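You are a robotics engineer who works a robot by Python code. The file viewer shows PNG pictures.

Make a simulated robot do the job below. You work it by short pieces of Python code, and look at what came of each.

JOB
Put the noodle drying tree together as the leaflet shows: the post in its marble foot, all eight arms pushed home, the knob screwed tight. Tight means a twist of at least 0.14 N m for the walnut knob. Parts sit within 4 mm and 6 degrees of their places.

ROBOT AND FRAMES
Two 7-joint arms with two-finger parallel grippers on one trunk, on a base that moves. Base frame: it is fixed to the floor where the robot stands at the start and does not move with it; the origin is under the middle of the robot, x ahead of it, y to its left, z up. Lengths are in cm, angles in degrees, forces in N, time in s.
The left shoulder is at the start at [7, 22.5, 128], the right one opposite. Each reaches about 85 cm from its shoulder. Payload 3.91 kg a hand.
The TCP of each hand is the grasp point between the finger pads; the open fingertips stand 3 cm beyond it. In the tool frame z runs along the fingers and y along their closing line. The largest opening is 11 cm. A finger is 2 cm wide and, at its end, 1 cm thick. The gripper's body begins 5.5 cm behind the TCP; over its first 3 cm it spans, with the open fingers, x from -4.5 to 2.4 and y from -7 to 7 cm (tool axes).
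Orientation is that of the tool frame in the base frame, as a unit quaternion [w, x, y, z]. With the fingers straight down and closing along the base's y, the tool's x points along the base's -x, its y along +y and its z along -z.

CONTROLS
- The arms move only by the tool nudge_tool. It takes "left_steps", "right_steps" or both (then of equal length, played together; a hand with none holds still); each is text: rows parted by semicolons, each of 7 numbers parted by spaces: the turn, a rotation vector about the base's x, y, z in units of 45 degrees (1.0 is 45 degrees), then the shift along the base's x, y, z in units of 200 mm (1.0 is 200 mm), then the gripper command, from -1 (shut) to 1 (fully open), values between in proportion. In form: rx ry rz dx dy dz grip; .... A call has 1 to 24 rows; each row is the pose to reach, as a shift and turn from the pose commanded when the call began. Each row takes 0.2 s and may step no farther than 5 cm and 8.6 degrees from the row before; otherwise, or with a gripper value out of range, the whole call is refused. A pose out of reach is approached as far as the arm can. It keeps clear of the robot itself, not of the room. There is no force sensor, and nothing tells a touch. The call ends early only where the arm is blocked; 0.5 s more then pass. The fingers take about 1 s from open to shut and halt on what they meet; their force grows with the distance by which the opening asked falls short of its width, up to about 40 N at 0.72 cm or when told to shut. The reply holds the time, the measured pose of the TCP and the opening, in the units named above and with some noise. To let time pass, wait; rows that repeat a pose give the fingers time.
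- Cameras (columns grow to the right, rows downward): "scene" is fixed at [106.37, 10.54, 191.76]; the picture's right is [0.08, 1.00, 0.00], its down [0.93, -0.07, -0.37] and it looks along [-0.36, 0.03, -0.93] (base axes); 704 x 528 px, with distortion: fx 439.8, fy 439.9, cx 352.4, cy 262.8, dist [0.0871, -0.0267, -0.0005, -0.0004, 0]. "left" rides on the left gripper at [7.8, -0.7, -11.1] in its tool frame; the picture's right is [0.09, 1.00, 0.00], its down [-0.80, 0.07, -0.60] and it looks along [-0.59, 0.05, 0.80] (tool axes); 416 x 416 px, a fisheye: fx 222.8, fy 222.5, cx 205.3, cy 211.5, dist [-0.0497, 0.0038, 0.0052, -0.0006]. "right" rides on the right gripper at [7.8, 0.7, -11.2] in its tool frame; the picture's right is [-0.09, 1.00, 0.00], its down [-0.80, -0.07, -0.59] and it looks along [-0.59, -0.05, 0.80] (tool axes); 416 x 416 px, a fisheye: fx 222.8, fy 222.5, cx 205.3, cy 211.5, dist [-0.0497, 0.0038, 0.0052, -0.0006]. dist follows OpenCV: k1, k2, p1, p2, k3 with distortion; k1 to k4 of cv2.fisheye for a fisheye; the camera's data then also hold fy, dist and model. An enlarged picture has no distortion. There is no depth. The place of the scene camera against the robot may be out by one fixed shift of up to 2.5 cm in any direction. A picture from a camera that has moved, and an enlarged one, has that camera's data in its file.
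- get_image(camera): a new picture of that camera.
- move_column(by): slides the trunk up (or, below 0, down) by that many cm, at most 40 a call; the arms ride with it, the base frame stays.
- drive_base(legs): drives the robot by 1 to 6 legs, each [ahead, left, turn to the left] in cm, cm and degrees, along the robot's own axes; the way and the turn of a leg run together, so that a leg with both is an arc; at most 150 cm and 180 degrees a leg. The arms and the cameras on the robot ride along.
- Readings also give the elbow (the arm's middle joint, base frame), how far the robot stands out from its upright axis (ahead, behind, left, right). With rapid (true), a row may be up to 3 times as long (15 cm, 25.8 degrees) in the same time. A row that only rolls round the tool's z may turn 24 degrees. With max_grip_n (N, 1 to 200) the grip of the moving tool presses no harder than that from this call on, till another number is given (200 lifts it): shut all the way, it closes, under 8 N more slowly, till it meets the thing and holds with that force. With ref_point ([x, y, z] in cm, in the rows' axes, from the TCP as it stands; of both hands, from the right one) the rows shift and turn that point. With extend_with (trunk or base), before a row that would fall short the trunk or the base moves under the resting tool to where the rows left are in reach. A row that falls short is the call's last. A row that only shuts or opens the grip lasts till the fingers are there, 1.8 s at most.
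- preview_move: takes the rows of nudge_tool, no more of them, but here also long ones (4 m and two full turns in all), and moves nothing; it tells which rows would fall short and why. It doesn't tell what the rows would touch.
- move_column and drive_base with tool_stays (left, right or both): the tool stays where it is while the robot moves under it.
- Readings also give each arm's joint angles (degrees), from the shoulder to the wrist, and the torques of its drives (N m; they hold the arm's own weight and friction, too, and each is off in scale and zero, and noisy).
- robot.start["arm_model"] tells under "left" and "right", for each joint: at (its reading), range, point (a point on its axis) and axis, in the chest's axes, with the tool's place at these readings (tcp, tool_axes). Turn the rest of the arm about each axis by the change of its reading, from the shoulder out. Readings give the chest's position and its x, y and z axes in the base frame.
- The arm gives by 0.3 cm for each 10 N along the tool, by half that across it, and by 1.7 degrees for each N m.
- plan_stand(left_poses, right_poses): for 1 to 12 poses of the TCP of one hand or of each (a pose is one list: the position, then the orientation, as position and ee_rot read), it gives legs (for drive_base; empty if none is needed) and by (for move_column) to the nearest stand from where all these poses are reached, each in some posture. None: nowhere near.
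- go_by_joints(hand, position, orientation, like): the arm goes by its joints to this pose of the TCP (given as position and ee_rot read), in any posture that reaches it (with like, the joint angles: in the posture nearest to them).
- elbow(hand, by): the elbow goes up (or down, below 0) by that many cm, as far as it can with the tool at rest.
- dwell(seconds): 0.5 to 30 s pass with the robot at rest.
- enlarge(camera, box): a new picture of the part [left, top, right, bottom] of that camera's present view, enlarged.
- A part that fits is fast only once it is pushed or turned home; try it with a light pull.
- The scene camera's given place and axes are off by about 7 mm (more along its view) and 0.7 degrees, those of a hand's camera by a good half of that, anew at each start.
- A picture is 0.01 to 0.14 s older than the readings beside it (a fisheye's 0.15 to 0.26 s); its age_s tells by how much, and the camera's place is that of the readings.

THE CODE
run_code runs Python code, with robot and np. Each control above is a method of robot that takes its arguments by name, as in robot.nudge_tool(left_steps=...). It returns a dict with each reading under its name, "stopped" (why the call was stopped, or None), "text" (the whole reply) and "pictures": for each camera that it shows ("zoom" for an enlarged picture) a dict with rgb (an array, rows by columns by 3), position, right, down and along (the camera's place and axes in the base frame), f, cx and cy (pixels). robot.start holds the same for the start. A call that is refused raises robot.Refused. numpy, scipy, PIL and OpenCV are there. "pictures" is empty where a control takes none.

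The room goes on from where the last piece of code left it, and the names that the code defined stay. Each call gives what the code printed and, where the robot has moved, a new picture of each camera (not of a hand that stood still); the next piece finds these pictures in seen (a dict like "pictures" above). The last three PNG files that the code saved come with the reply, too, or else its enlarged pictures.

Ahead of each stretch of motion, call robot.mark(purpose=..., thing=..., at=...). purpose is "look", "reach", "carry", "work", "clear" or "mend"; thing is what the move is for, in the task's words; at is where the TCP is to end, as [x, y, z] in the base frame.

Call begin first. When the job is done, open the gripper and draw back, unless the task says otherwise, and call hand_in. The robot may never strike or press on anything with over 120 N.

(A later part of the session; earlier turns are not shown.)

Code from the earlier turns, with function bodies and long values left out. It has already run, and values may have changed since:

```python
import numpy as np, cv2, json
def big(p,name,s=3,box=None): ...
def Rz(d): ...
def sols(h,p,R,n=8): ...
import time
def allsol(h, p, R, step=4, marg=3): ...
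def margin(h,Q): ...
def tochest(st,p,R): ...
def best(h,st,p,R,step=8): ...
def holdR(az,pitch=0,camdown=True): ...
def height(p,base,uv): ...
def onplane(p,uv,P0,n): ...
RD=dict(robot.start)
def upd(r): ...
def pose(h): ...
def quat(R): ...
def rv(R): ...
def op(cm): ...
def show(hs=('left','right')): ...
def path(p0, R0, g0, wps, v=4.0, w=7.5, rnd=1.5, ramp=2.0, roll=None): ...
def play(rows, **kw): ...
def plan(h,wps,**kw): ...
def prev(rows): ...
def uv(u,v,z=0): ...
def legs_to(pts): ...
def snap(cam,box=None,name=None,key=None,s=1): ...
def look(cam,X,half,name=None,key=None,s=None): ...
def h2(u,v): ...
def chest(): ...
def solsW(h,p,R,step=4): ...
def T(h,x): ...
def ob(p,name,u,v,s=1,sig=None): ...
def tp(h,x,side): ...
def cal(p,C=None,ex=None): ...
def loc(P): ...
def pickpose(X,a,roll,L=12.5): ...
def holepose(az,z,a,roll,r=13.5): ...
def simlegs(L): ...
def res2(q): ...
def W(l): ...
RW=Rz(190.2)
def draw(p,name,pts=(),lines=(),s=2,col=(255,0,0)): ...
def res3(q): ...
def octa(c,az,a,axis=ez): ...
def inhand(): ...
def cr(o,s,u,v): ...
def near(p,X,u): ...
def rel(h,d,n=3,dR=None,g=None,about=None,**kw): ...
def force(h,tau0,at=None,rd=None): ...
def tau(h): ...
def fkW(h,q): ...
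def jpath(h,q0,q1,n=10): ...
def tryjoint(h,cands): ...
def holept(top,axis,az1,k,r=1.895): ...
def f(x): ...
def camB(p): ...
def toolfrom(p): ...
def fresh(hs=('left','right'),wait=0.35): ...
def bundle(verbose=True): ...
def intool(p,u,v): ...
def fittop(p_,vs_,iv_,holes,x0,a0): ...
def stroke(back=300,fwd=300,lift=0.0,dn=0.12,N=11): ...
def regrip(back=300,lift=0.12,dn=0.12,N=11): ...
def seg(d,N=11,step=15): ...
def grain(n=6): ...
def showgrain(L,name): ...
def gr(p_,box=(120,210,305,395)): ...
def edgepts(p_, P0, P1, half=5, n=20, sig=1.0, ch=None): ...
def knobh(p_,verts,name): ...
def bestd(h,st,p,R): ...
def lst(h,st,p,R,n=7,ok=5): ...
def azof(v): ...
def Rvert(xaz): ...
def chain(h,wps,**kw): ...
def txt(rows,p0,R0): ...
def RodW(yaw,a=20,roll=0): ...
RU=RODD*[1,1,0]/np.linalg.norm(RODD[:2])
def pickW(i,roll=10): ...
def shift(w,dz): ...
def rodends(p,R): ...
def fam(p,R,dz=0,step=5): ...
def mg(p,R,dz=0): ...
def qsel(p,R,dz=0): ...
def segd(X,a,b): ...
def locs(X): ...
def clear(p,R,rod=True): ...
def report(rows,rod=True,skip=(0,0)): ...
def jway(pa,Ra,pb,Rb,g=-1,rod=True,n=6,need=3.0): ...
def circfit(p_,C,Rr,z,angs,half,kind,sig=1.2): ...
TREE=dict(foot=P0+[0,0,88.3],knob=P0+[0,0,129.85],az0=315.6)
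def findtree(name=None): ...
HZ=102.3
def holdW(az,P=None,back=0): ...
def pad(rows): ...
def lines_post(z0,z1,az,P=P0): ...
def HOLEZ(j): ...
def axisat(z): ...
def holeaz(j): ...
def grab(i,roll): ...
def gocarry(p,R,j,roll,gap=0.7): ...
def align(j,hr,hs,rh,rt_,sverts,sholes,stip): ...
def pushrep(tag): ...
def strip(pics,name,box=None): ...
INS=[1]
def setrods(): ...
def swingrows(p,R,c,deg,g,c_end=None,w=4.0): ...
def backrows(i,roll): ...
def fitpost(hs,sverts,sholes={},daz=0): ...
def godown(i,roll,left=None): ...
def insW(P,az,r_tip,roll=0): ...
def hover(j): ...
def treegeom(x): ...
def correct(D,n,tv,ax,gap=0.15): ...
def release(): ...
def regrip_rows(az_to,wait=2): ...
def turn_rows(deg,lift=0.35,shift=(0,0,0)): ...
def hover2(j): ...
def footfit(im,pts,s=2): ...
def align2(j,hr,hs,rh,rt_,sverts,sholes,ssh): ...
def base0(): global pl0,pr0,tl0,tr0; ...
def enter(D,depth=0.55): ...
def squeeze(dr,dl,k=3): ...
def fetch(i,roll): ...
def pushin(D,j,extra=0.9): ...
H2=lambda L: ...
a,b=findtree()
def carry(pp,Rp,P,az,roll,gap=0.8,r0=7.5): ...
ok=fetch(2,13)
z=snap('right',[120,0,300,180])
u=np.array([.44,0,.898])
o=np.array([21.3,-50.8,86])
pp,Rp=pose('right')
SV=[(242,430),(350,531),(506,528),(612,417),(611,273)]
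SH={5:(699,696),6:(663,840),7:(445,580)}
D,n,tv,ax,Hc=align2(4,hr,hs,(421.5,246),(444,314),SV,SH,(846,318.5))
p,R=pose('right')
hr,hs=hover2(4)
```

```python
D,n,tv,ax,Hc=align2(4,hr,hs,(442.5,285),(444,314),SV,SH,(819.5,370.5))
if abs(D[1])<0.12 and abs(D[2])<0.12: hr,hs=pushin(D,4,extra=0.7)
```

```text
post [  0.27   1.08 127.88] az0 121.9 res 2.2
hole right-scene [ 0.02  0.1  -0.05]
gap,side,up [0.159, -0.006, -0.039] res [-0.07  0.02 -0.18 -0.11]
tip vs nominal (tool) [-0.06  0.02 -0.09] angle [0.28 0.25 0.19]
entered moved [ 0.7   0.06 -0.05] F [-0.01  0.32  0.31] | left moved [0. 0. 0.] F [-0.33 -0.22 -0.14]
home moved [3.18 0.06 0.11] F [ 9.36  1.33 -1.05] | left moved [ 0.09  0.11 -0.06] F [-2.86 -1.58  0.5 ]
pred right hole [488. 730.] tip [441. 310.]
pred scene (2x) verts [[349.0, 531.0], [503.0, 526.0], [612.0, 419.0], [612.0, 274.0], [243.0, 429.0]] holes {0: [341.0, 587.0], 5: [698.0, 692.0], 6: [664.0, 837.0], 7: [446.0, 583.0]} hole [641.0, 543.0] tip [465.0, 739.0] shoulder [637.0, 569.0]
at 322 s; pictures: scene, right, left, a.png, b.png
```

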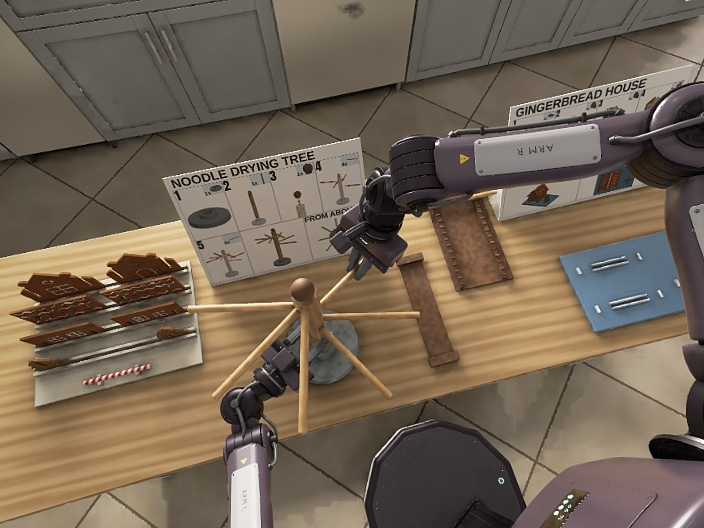

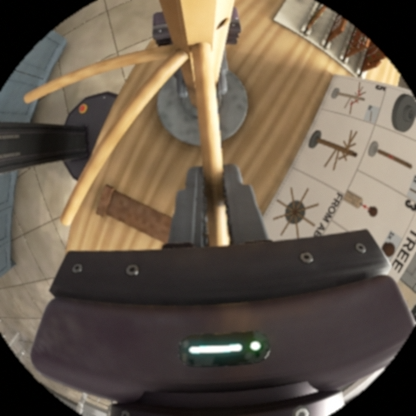

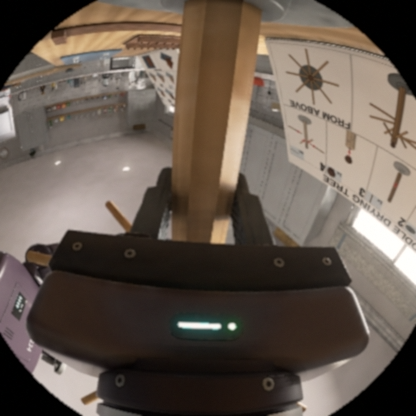

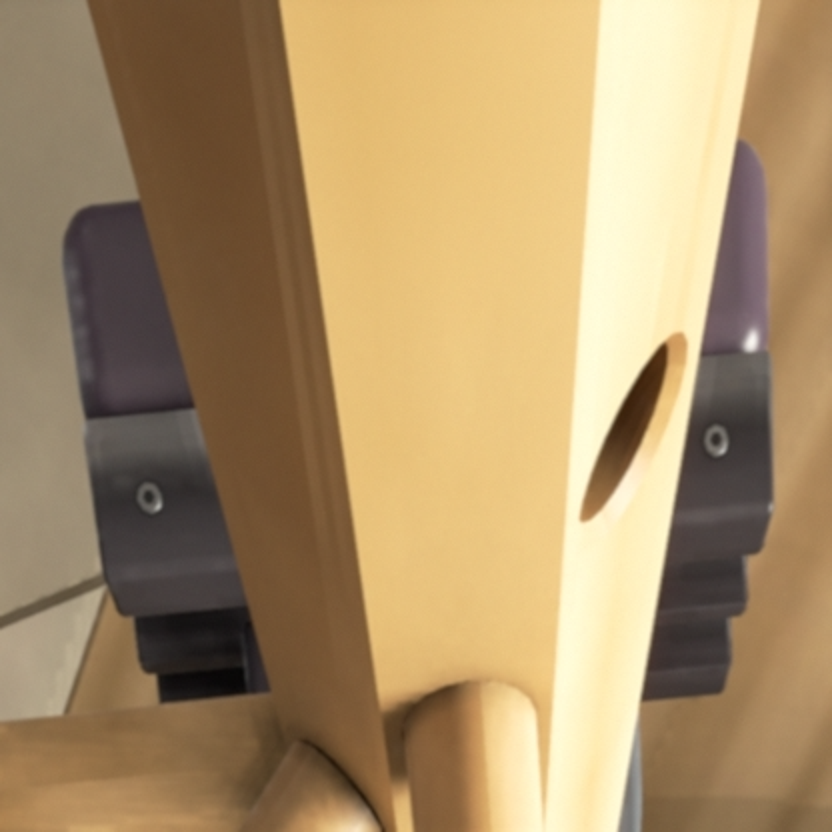

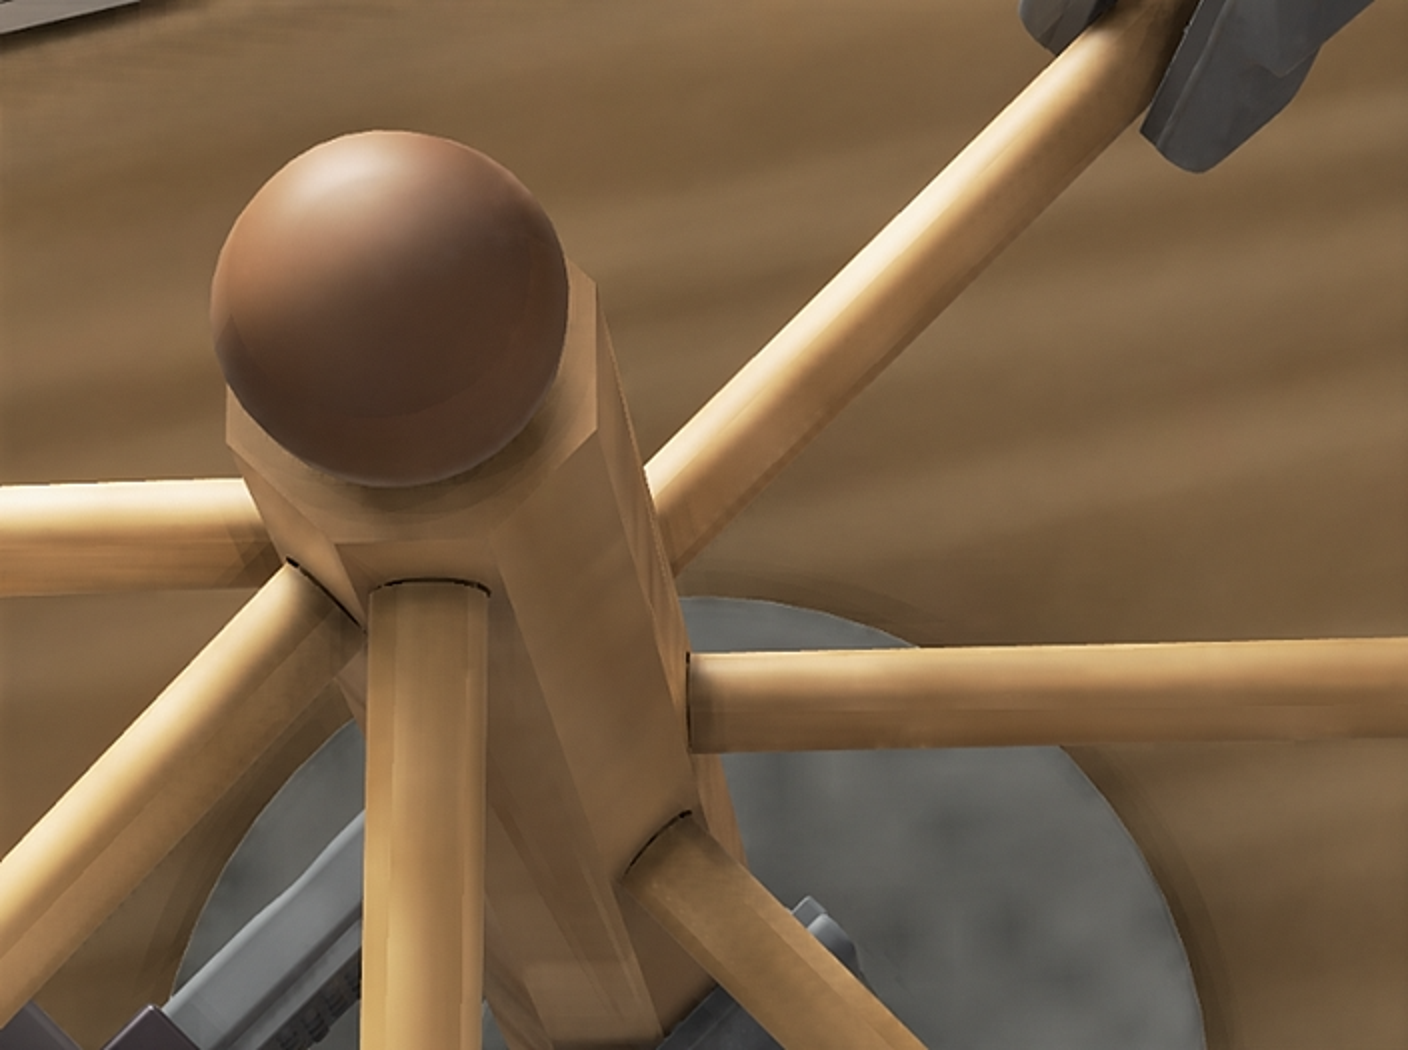

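```python
release(); INS.append(4); setrods()
hr=snap('right',[168,20,240,92]); big(hr,'a.png',1)
ft=TREE['foot'].copy(); a,b=findtree(); TREE['foot']=ft
print(RD['chest position'],RD['trunk travel left (down, up)'])
```

```text
foot [ 0.31  1.09 88.  ] 2.63 knob [  0.19   1.08 129.85] 0.78
[128.88, 39.02, 143.05] [-92.6, 1.4]
at 324 s; pictures: scene, right, left, a.png
```

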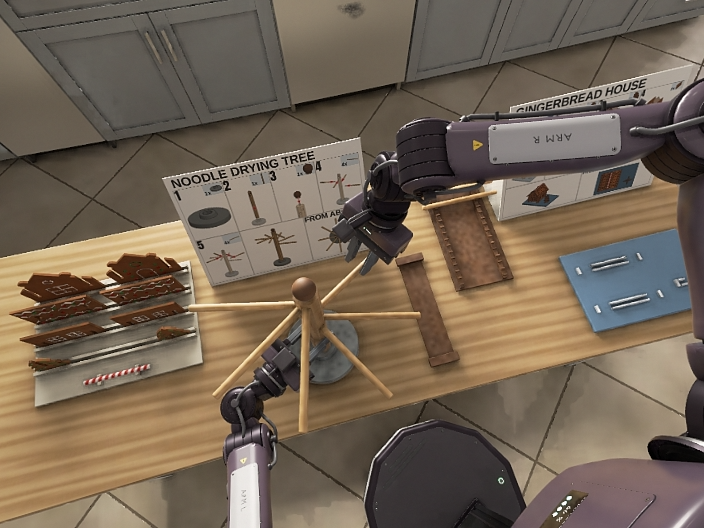

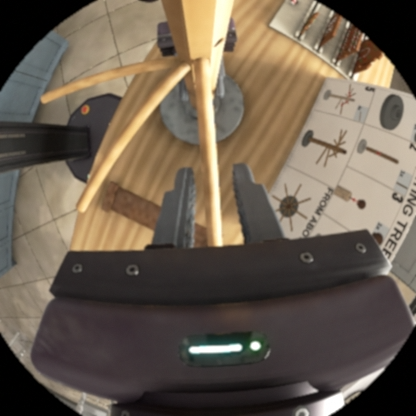

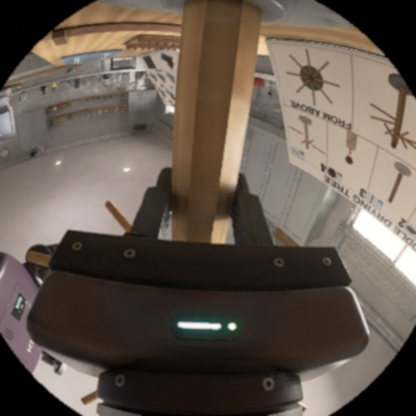

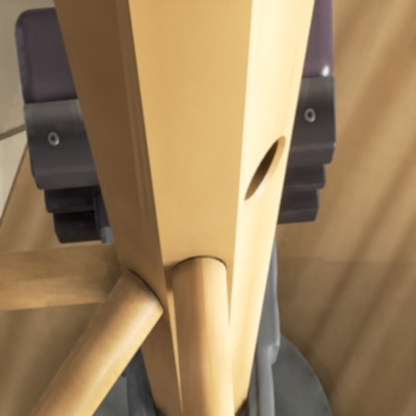

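```python
def mgl(p,R,dz):
    c,C=chest(); A=allsol('left',C.T@(np.array(p)+[0,0,dz]-c),C.T@R,step=5,marg=1)
    A=A[(A[:,2]<-40)&(A[:,0]>0)&(A[:,0]<100)] if len(A) else A
    return int(margin('left',A).max()) if len(A) else -1
for dz in (0,4,6,8,10):
    print('trunk -',dz)
    print('  rod1',{r:mg(*pickW(1,r),dz) for r in(10,14,18)},'rod0',{r:mg(*pickW(0,r),dz) for r in(10,14,18,22)})
    for j,az in((3,257),(2,302)):
        print('  j',j,{r:[mg(*insW(axisat(HOLEZ(j)),az,rt,r),dz) for rt in(7.5,2.4,-1.3)] for r in((8,14,20) if j==3 else(-12,-4,4))})
    print('  left',{a:mgl(*holdW(a,axisat(HZ)),dz) for a in(212,190,170,150,135,120)})
```

```text
trunk - 0
  rod1 {10: -1, 14: 20, 18: 30} rod0 {10: -1, 14: -1, 18: -1, 22: -1}
  j 3 {8: [15, 21, 27], 14: [17, 24, 30], 20: [21, 28, 30]}
  j 2 {-12: [26, 24, 29], -4: [22, 22, 25], 4: [19, 19, 21]}
  left {212: 20, 190: 40, 170: 51, 150: 54, 135: 51, 120: 42}
trunk - 4
  rod1 {10: 19, 14: 29, 18: 37} rod0 {10: -1, 14: -1, 18: 22, 22: 30}
  j 3 {8: [13, 20, 27], 14: [16, 24, 29], 20: [20, 27, 29]}
  j 2 {-12: [21, 27, 28], -4: [18, 23, 25], 4: [17, 17, 21]}
  left {212: 22, 190: 42, 170: 55, 150: 59, 135: 57, 120: 50}
trunk - 6
  rod1 {10: 22, 14: 32, 18: 34} rod0 {10: -1, 14: 15, 18: 25, 22: 34}
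  j 3 {8: [13, 20, 26], 14: [16, 19, 27], 20: [16, 25, 24]}
  j 2 {-12: [21, 25, 26], -4: [19, 23, 25], 4: [16, 20, 20]}
  left {212: 24, 190: 43, 170: 52, 150: 59, 135: 59, 120: 52}
trunk - 8
  rod1 {10: 25, 14: 26, 18: 28} rod0 {10: 2, 14: 18, 18: 28, 22: 36}
  j 3 {8: [14, 21, 25], 14: [17, 24, 28], 20: [19, 25, 27]}
  j 2 {-12: [18, 23, 26], -4: [16, 23, 24], 4: [14, 15, 19]}
  left {212: 24, 190: 43, 170: 48, 150: 55, 135: 61, 120: 55}
trunk - 10
  rod1 {10: 19, 14: 20, 18: 23} rod0 {10: 7, 14: 21, 18: 30, 22: 36}
  j 3 {8: [14, 22, 25], 14: [18, 24, 25], 20: [20, 21, 29]}
  j 2 {-12: [19, 23, 22], -4: [17, 22, 23], 4: [12, 18, 19]}
  left {212: 23, 190: 45, 170: 45, 150: 52, 135: 61, 120: 57}
at 324 s; pictures: none, as the robot has not moved
```

```python
def backrows(i,roll,dz=0):
    setrods(); p0,R0=pose('right'); pa=p0+[0,0,2.0]; p,R=pickW(i,roll); pb=p-5.5*R[:,2]+[0,0,dz]
    w=jway(pa,R0,pb,R,g=op(2.5),rod=False,need=2.4)
    rows=plan('right',[(pa,R0,op(2.5))]+w+[(pb,R,op(2.5))],v=3,w=8); print(len(rows),report(rows,False,(2,2))); return rows
fresh()
rr=backrows(1,14,7); ll=regrip_rows(TREE['az0']+90)[:-3]; print(len(rr),len(ll),[round(clear(rr[-1][0]-[0,0,d],rr[-1][1],False)['G'],1) for d in (0,3,7)])
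ll=[(pose('left')[0],pose('left')[1],-1)]*2+ll
rows=pad({'right':rr,'left':ll}); t=prev(rows)['text']; print(t[:600])
if 'every row' in t:
    robot.mark(purpose='reach',thing='arm',at=pickW(1,14)[0].tolist()); play(rows)
    print(RD['left_opening'],RD['left_position'],RD['right_position'],RD['left_joint angles'],loc(RD['left_elbow']))
    r=upd(robot.move_column(by=-7,tool_stays='left')); print(r['text']); fresh()
    print('left vs hold',pose('left')[0]-holdW(TREE['az0']+90,axisat(HZ))[0],'right vs pre',pose('right')[0]-(rr[-1][0]-[0,0,7]))
```

```text
bulge [0 0 6] clear 2.7 [ 117.   38. -120.   92.  -57.   31. -123.] [  85.   36. -124.   48.  -65.   -3.   51.]
30 {'post': 7.3, 'rods': 2.5, 'N': 8.2, 'G': 12.3, 'rack': 10.6}
30 19 [np.float64(10.3), np.float64(10.4), np.float64(9.8)]
every row is in reach
every row is in reach
6.46 [87.64, 6.19, 102.07] [53.81, 38.91, 102.29] [26.0, 3.2, -91.8, 59.5, 77.1, -22.8, 37.0] [-41.47   4.42 116.25]
t: 333.2
left_position: [87.5, 5.92, 102.24]
left_ee_rot: [0.246, 0.662, 0.251, -0.662]
left_opening: 6.46
left_joint angles: [29.8, 8.7, -91.3, 77.0, 80.3, -28.1, 24.7]
left_joint torques: [10.04, -4.11, 4.42, 6.18, 0.65, 0.99, 0.07]
left_elbow: [129.16, 5.97, 110.52]
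right_position: [53.68, 39.05, 95.25]
right_ee_rot: [-0.208, 0.652, 0.729, 0.019]
right_opening: 2.46
right_joint angles: [80.0, 39.7, -109.2, 47.0, -68.9, -12.8, 45.2]
right_joint torques: [18.91, 2.84, 3.62, -1.44, -0.19, -0.37, 0.07]
right_elbow: [80.15, 50.01, 131.53]
trunk travel left (down, up): [-85.6, 8.4]
robot x, y, heading: [129.13, 39.48, -139.5]
stands out: [63.6, 26.5, 31.2, 52.0]
chest position: [128.93, 39.06, 136.43]
chest axes: [[-0.7602, -0.6497, -0.0043], [0.6497, -0.7602, 0.0017], [-0.0044, -0.0015, 1.0]]
left vs hold [-0.03  0.16  0.03] right vs pre [-0.04 -0.02  0.2 ]
at 333 s; pictures: scene, right, left
```

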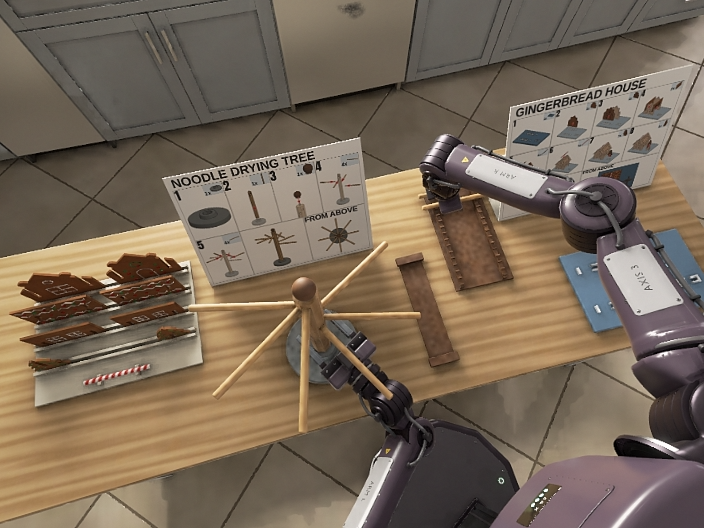

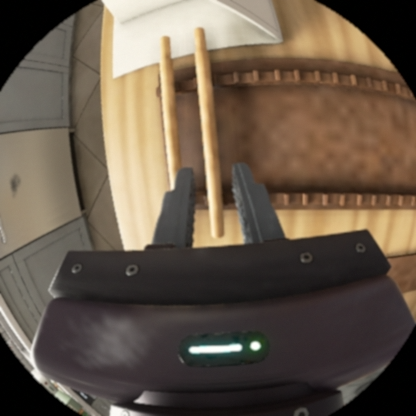

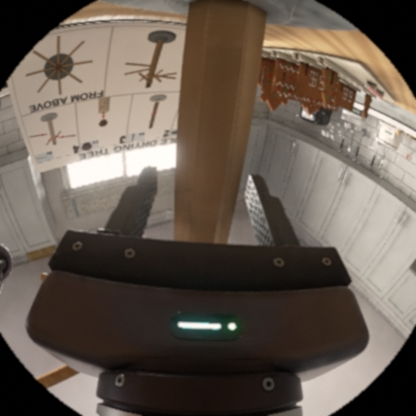

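```python
fresh(); p,R=pose('left'); ll=[(p,R,-1)]*5+turn_rows(-91.5,shift=RW@np.array([-0.1,-0.3,0])); print(len(ll),prev({'left':ll})['text'][:300])
ok=godown(1,14,left=ll); print(ok,RD['left_opening'],RD['left_position'],azof(-pose('left')[1][:,2]))
if ok: pp,Rp=grab(1,14)
a,b=findtree('c.png'); big(b,'b.png',2)
```

```text
every row is in reach
30 every row is in reach
pick error [-0.11  0.03 -0.03]
True 3.81 [87.5, 4.63, 102.3] 120.94543776494152
grip 1.11 [-0.11  0.02  0.01]
foot [ 0.32  1.14 88.  ] 1.11 knob [  0.22   1.13 129.85] 0.71
at 341 s; pictures: scene, right, left, c.png, b.png
```

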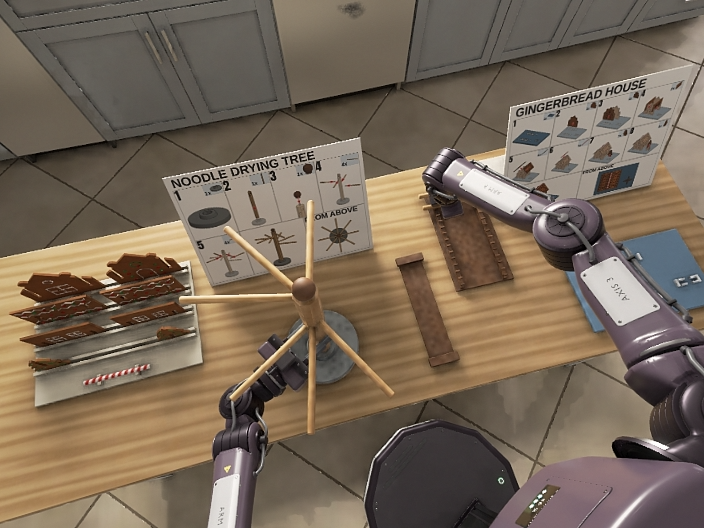

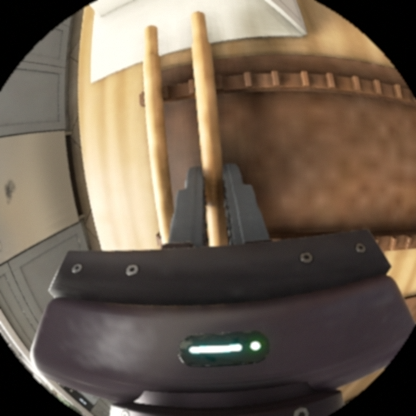

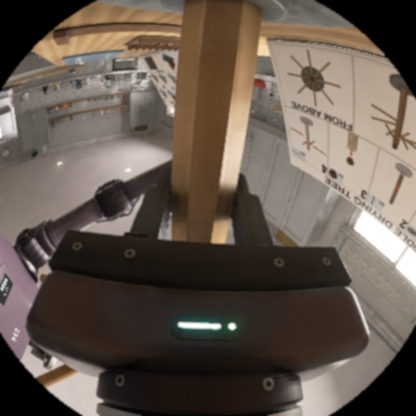

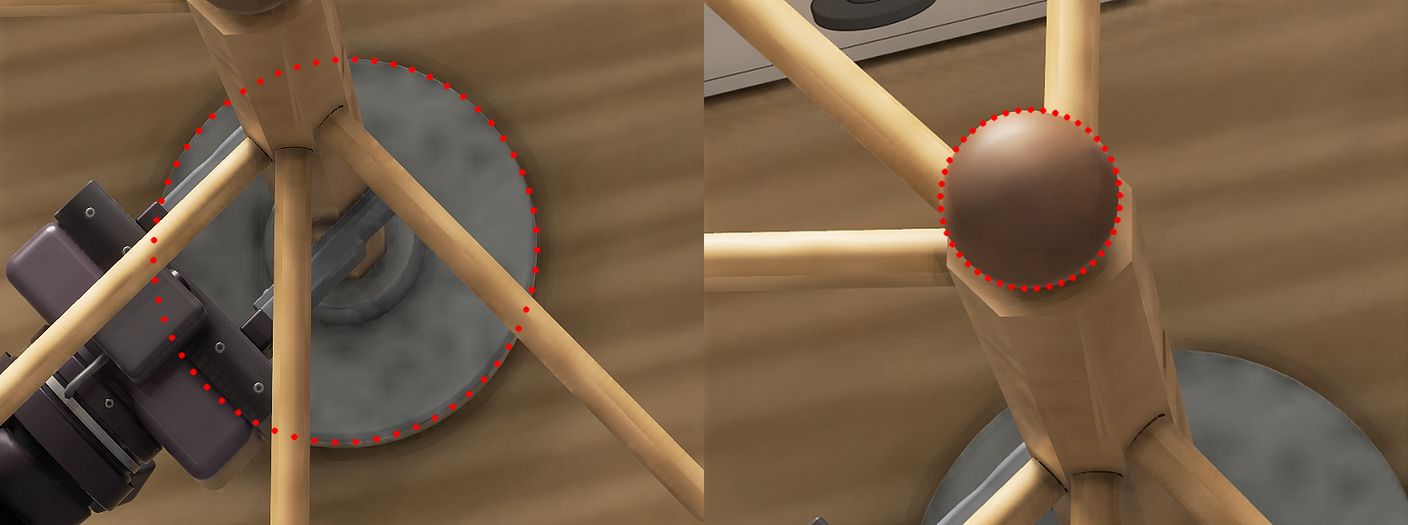

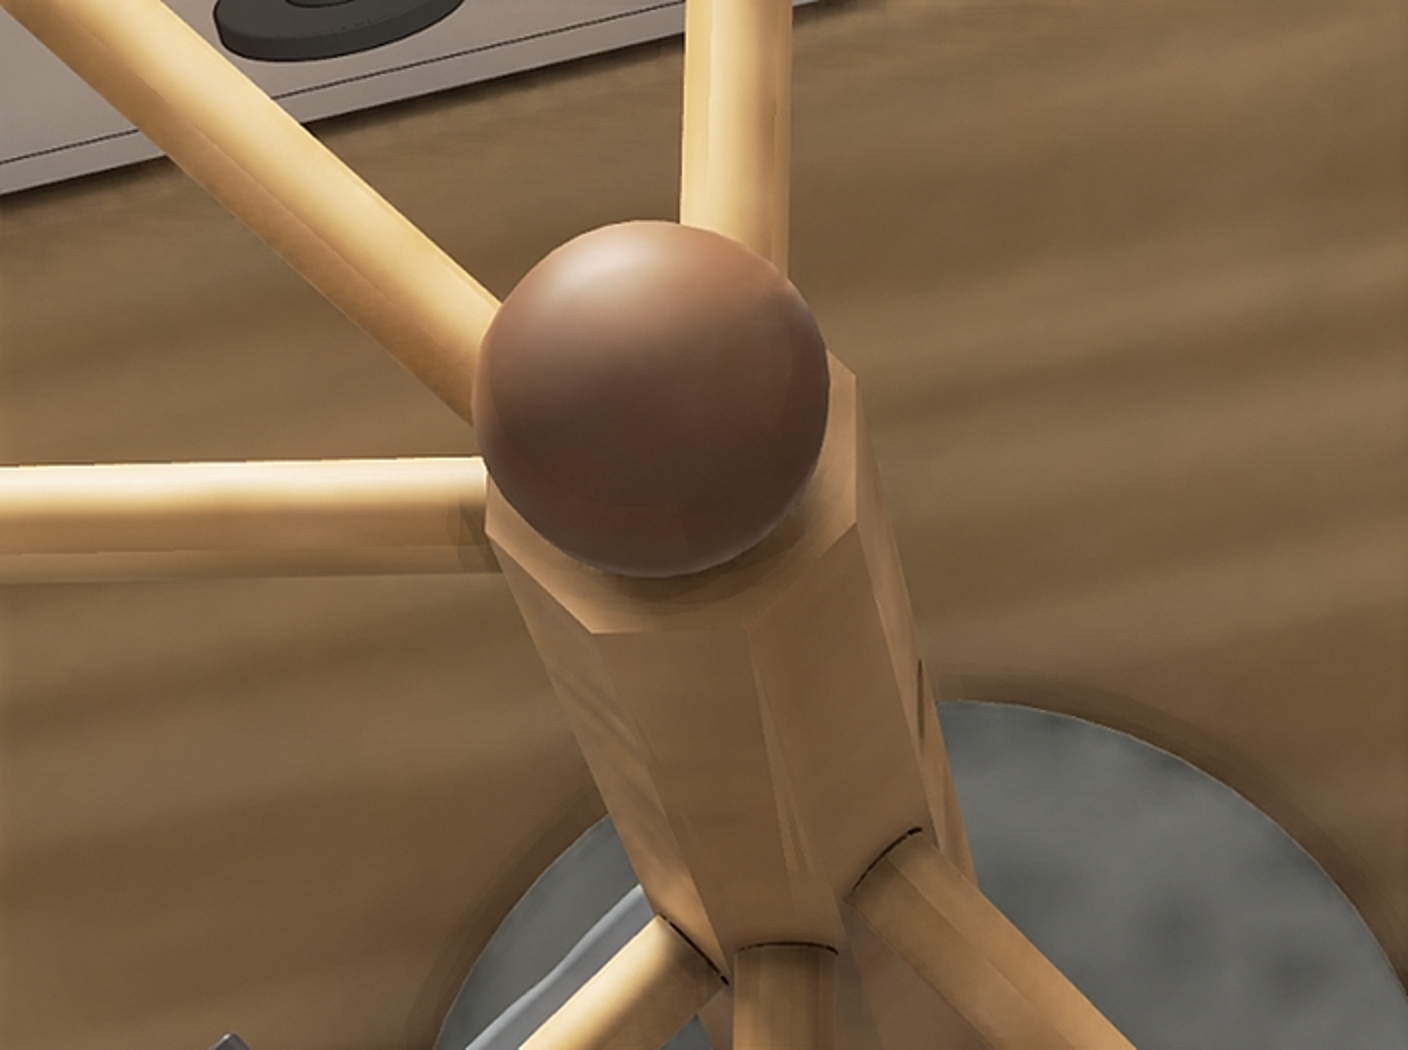

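```python
footfit(b,[(938,700),(1050,712),(1200,772),(1310,862),(1400,985),(610,818),(510,915),(440,1040)])
fitpost(b,H2([(486,530),(593,632),(750,630),(857,522),(856,376)]),dict(zip((3,4,5,6),H2([(920,710),(886,861),(787,953),(694,951)]))),-90); setrods()
def carry(pp,Rp,P,az,roll,gap=0.8,r0=7.5,need=3.0):
    pa=pp+[0,0,6]-RU*4.0; pe,Re=insW(P,az,r0,roll); pf,_=insW(P,az,1.895+gap,roll)
    return [(pp+[0,0,0.9]-RU*0.2,Rp,-1),(pp+[0,0,2]-RU*2.4,Rp,-1),(pp+[0,0,3.5]-RU*3.6,Rp,-1),(pa,Rp,-1)]+jway(pa,Rp,pe,Re,need=need)+[(pe,Re,-1),(pf,Re,-1)]
def gocarry(p,R,j,roll,gap=0.7,need=3.0,go=True):
    P=axisat(HOLEZ(j)); w=carry(p,R,P,holeaz(j),roll,gap,need=need)
    r1=plan('right',w[:-1]+[(w[-1][0]+(w[-2][0]-w[-1][0])*0.25,w[-1][1],-1)],v=3,w=8); r2=path(*r1[-1],[w[-1]],v=0.8,rnd=1)
    rows=r1+r2+r2[-1:]; rep=report(rows,skip=(4,8)); print(len(rows),rep,report(rows[:5]),report(rows[-8:]))
    if go and min(rep.values())>=2.2 and 'every row' in prev({'right':rows})['text']:
        robot.mark(purpose='carry',thing='arm',at=w[-1][0].tolist()); play({'right':rows}); time.sleep(.4); return True
fresh(); pp,Rp=pose('right')
if gocarry(pp,Rp,3,14,gap=0.5):
    upd(robot.dwell(seconds=0.5)); hr,hs=hover2(3)
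```

```text
foot [ 0.28  1.15 88.  ] [ 0.04  0.03 -0.   -0.05 -0.01 -0.03  0.01 -0.03]
post [  0.26   1.12 127.88] az0 32.01 res 1.7 tilt 0.05 holes [32, 347, 302, 257, 212, 167, 122, 77]
  bulge [0 0 0] clear 4.0 [  85.   31. -126.   41.  -66.    1.   51.] [ 123.   66. -111.  126.  -66.   24.  -68.]
32 {'post': 6.0, 'rods': 7.5, 'N': 4.7, 'G': 4.5, 'rack': 3.9} {'post': 29.7, 'rods': 20.1, 'N': 8.7, 'G': 3.1, 'rack': -2.5} {'post': -1.3, 'rods': 1.2, 'N': 30.7, 'G': 39.9, 'rack': 25.9}
every row is in reach
pred right hole [438. 209.] tip [441. 310.]
pred scene (2x) verts [[181.0, 314.0], [288.0, 415.0], [442.0, 411.0], [551.0, 303.0], [551.0, 158.0]] holes {3: [615.0, 491.0], 4: [580.0, 646.0], 5: [482.0, 734.0], 6: [388.0, 730.0]} hole [615.0, 491.0] tip [665.0, 495.0] shoulder [912.0, 486.0]
at 350 s; pictures: scene, right, a.png, b.png
```

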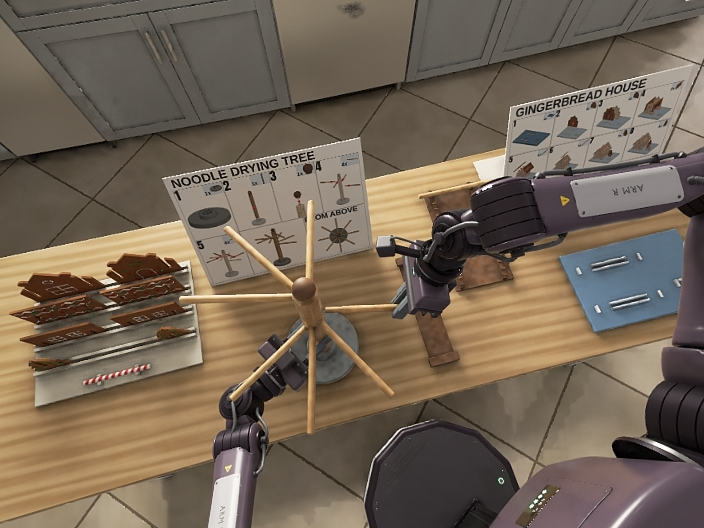

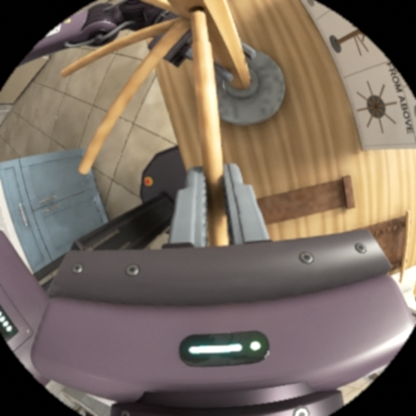

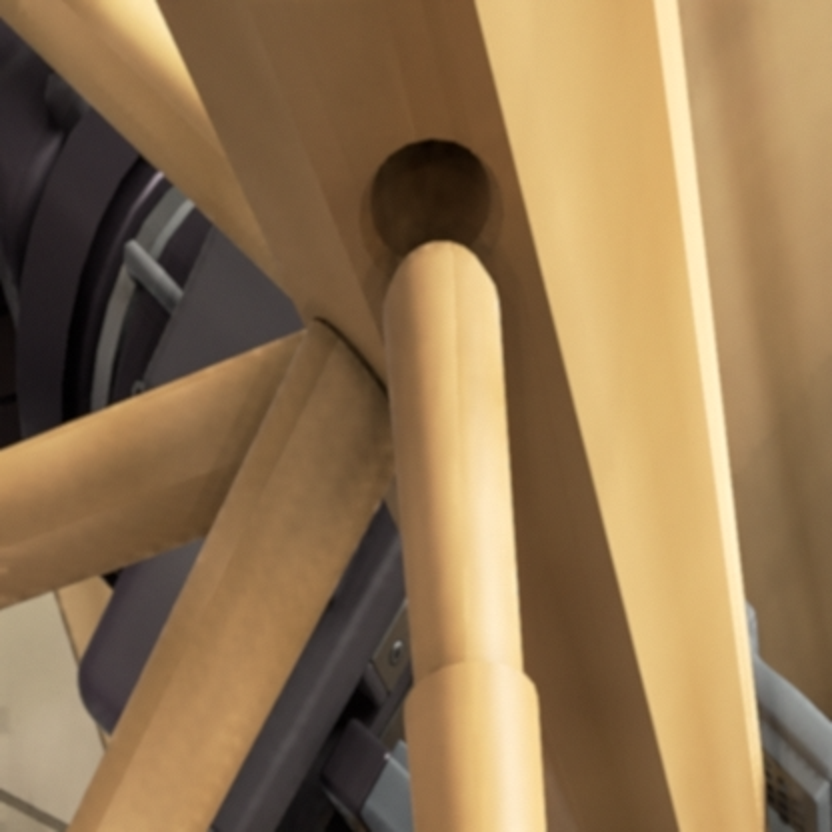

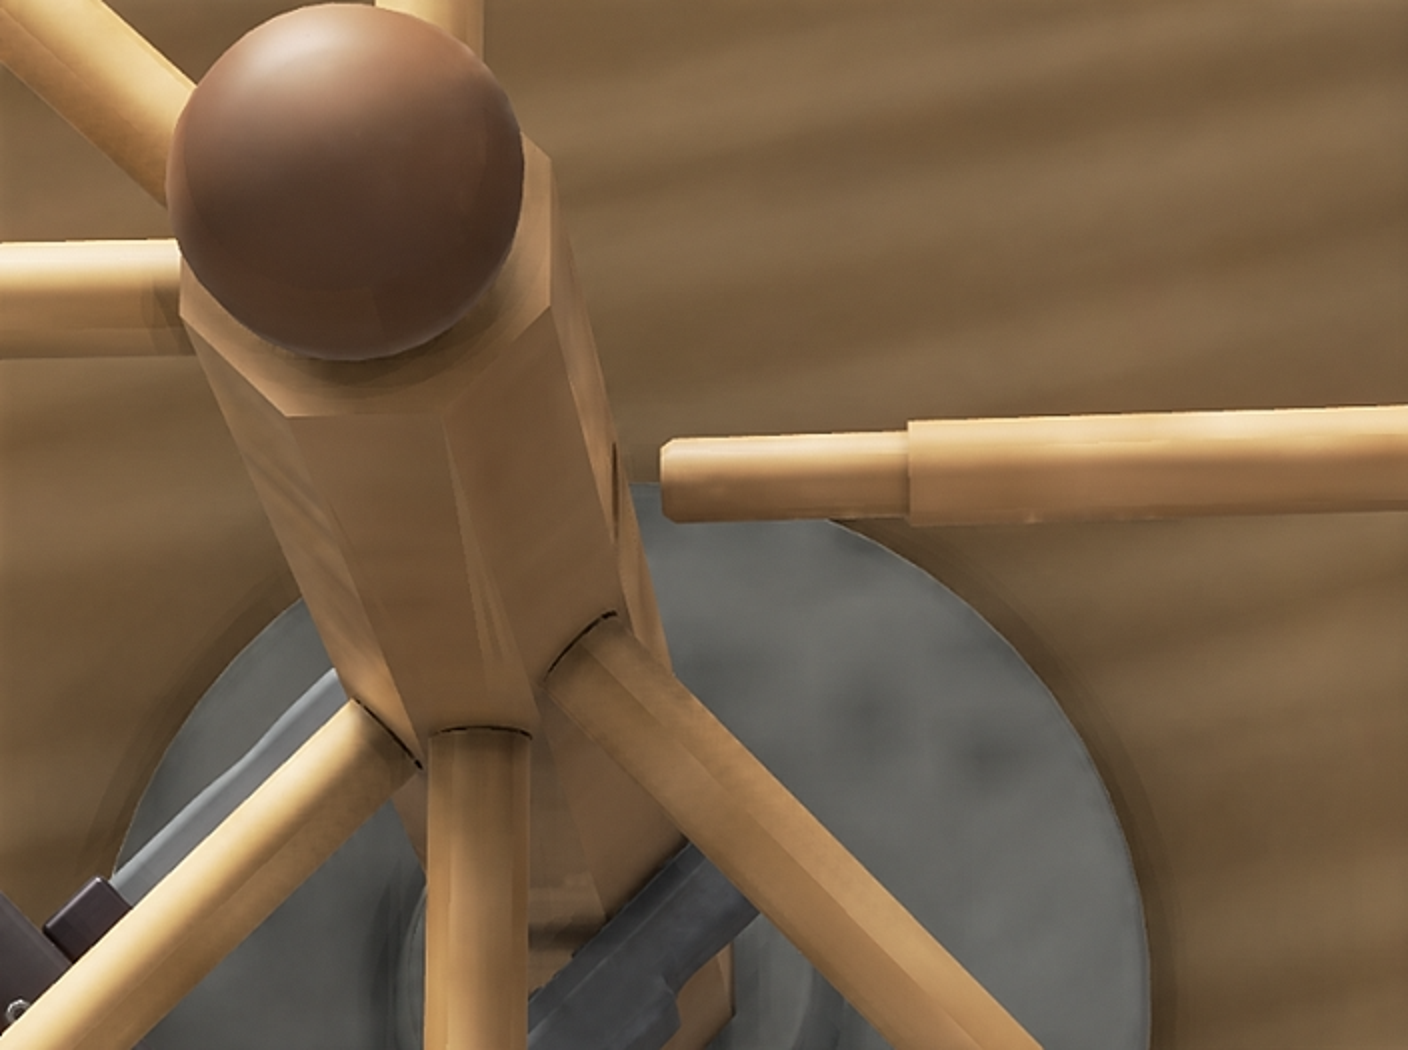

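```python
SV=[(180,314),(287,416),(444,413),(551,305),(551,159)]; SH={3:(615,493),4:(581,645),5:(481,736),6:(388,734)}
D,n,tv,ax,Hc=align2(3,hr,hs,(431,216),(441.5,290),SV,SH,(909.5,473))
fresh(); p,R=pose('right'); robot.mark(purpose='work',thing='arm',at=(p-3.5*n).tolist())
correct(D,n,tv,ax,gap=0.17); hr,hs=hover2(3)
```

```text
post [  0.25   1.12 127.88] az0 32.02 res 1.4
hole right-scene [ 0.05  0.02 -0.  ]
gap,side,up [0.568, 0.073, 0.105] res [ 0.12 -0.09  0.28  0.39]
tip vs nominal (tool) [0.11 0.02 0.03] angle [-0.04  0.   -0.18]
pred right hole [445. 220.] tip [441. 310.]
pred scene (2x) verts [[181.0, 302.0], [288.0, 403.0], [442.0, 398.0], [551.0, 291.0], [551.0, 145.0]] holes {3: [615.0, 478.0], 4: [580.0, 633.0], 5: [482.0, 720.0], 6: [388.0, 717.0]} hole [615.0, 478.0] tip [649.0, 495.0] shoulder [895.0, 486.0]
at 351 s; pictures: scene, right, a.png, b.png
```

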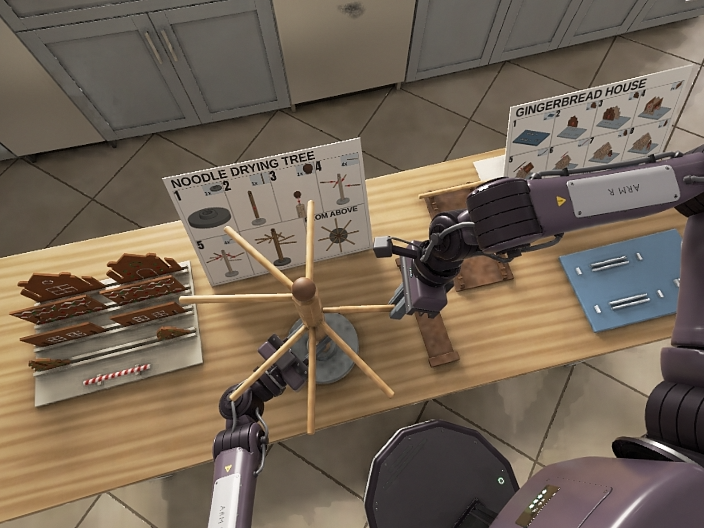

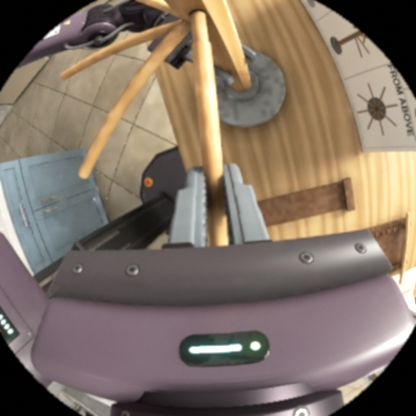

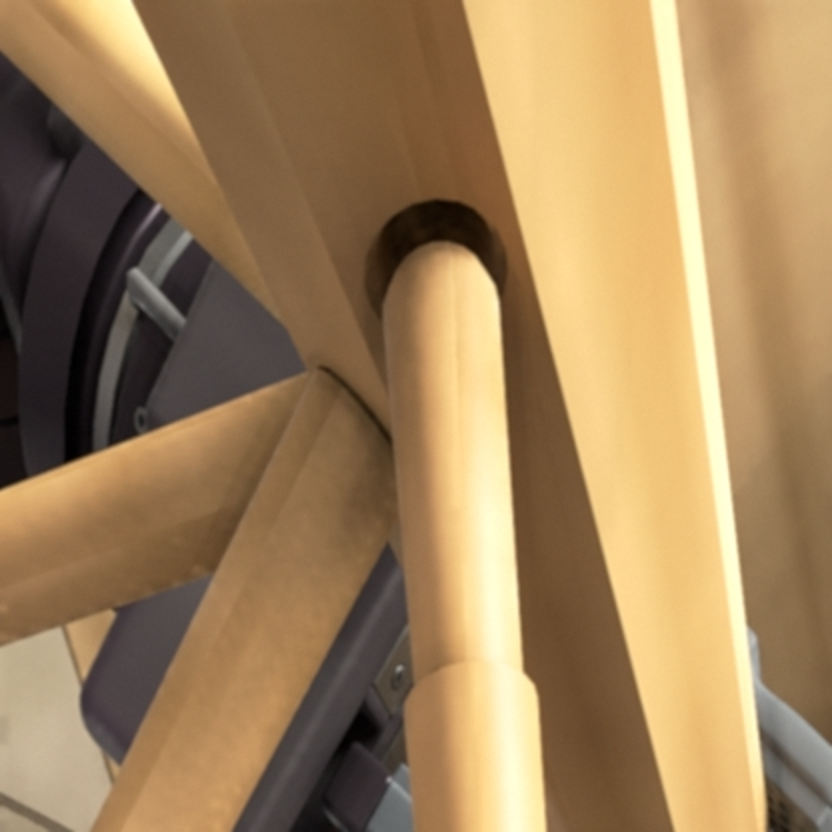

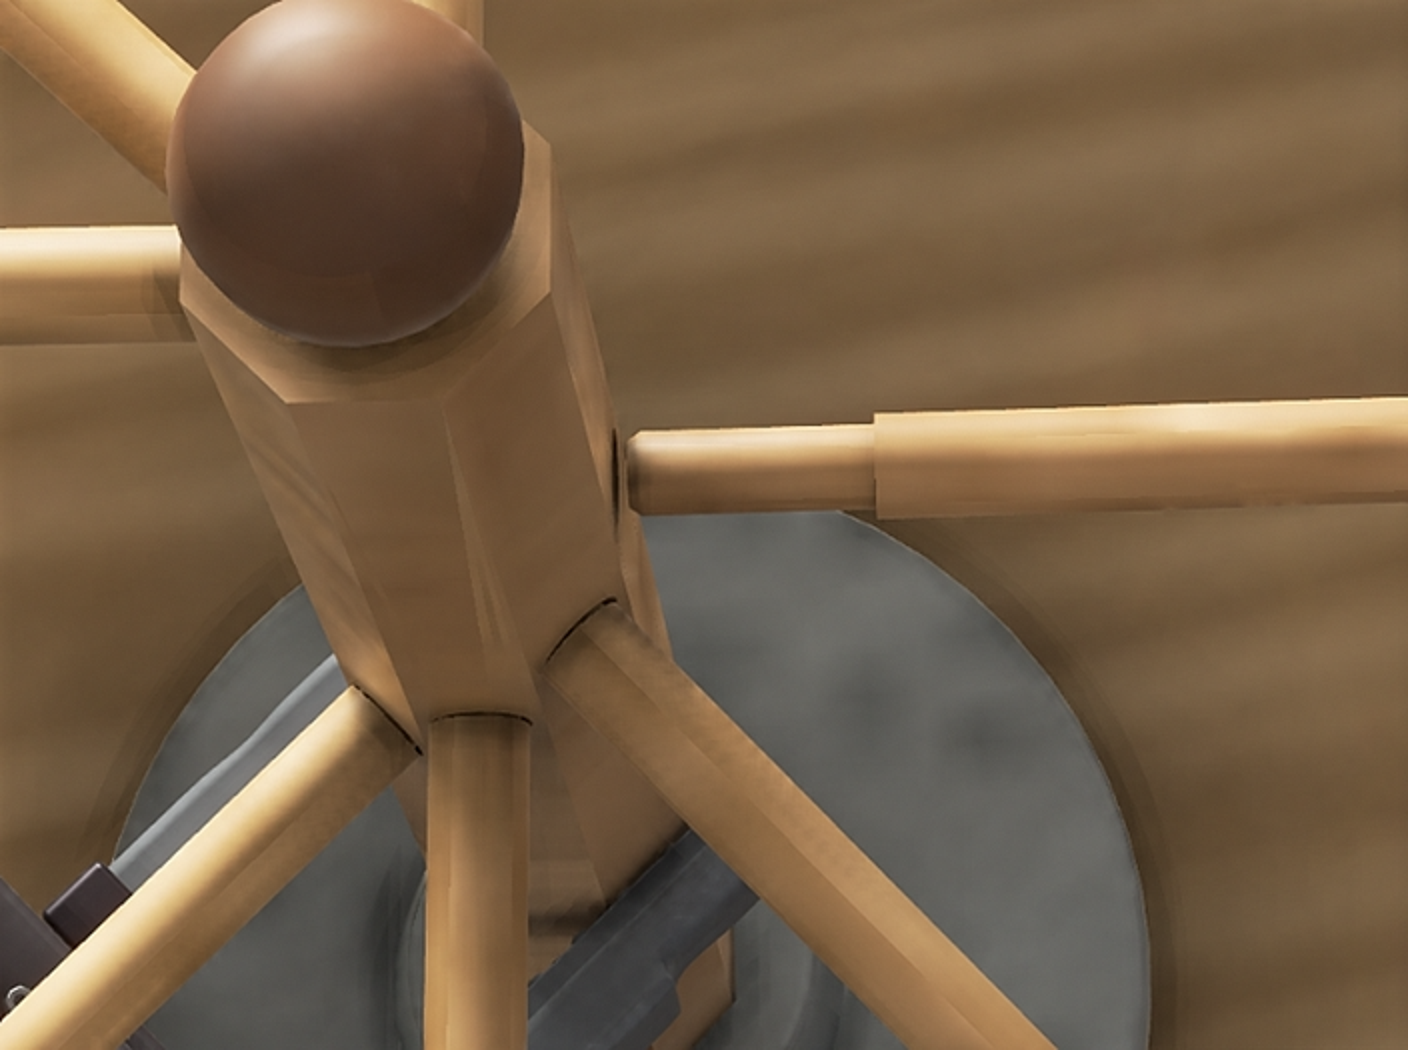

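```python
SV=[(x,y-13.5) for x,y in SV]; SH={k:(x,y-13.5) for k,(x,y) in SH.items()}
D,n,tv,ax,Hc=align2(3,hr,hs,(436.5,276),(441.5,290),SV,SH,(875.5,466))
if abs(D[1])<0.12 and abs(D[2])<0.12: hr,hs=pushin(D*[1,0.8,0.6],3,extra=0.75)
```

```text
post [  0.24   1.12 127.88] az0 32.02 res 1.6
hole right-scene [ 0.15  0.21 -0.14]
gap,side,up [0.147, 0.048, 0.06] res [-0.12  0.09 -0.29 -0.39]
tip vs nominal (tool) [0.12 0.01 0.05] angle [ 0.06 -0.   -0.18]
entered moved [ 0.73  0.01 -0.11] F [-0.29 -0.42  0.36] | left moved [ 0.01 -0.   -0.  ] F [ 0.38 -1.3   0.56]
home moved [ 3.45 -0.1  -0.01] F [ 7.45  0.82 -0.09] | left moved [ 0.16 -0.2   0.11] F [-3.06  1.31  2.1 ]
pred right hole [488. 713.] tip [441. 310.]
pred scene (2x) verts [[181.0, 302.0], [288.0, 403.0], [442.0, 399.0], [551.0, 291.0], [551.0, 146.0]] holes {3: [615.0, 479.0], 4: [580.0, 633.0], 5: [482.0, 721.0], 6: [388.0, 717.0]} hole [615.0, 479.0] tip [361.0, 509.0] shoulder [608.0, 499.0]
at 354 s; pictures: scene, right, left, a.png, b.png
```

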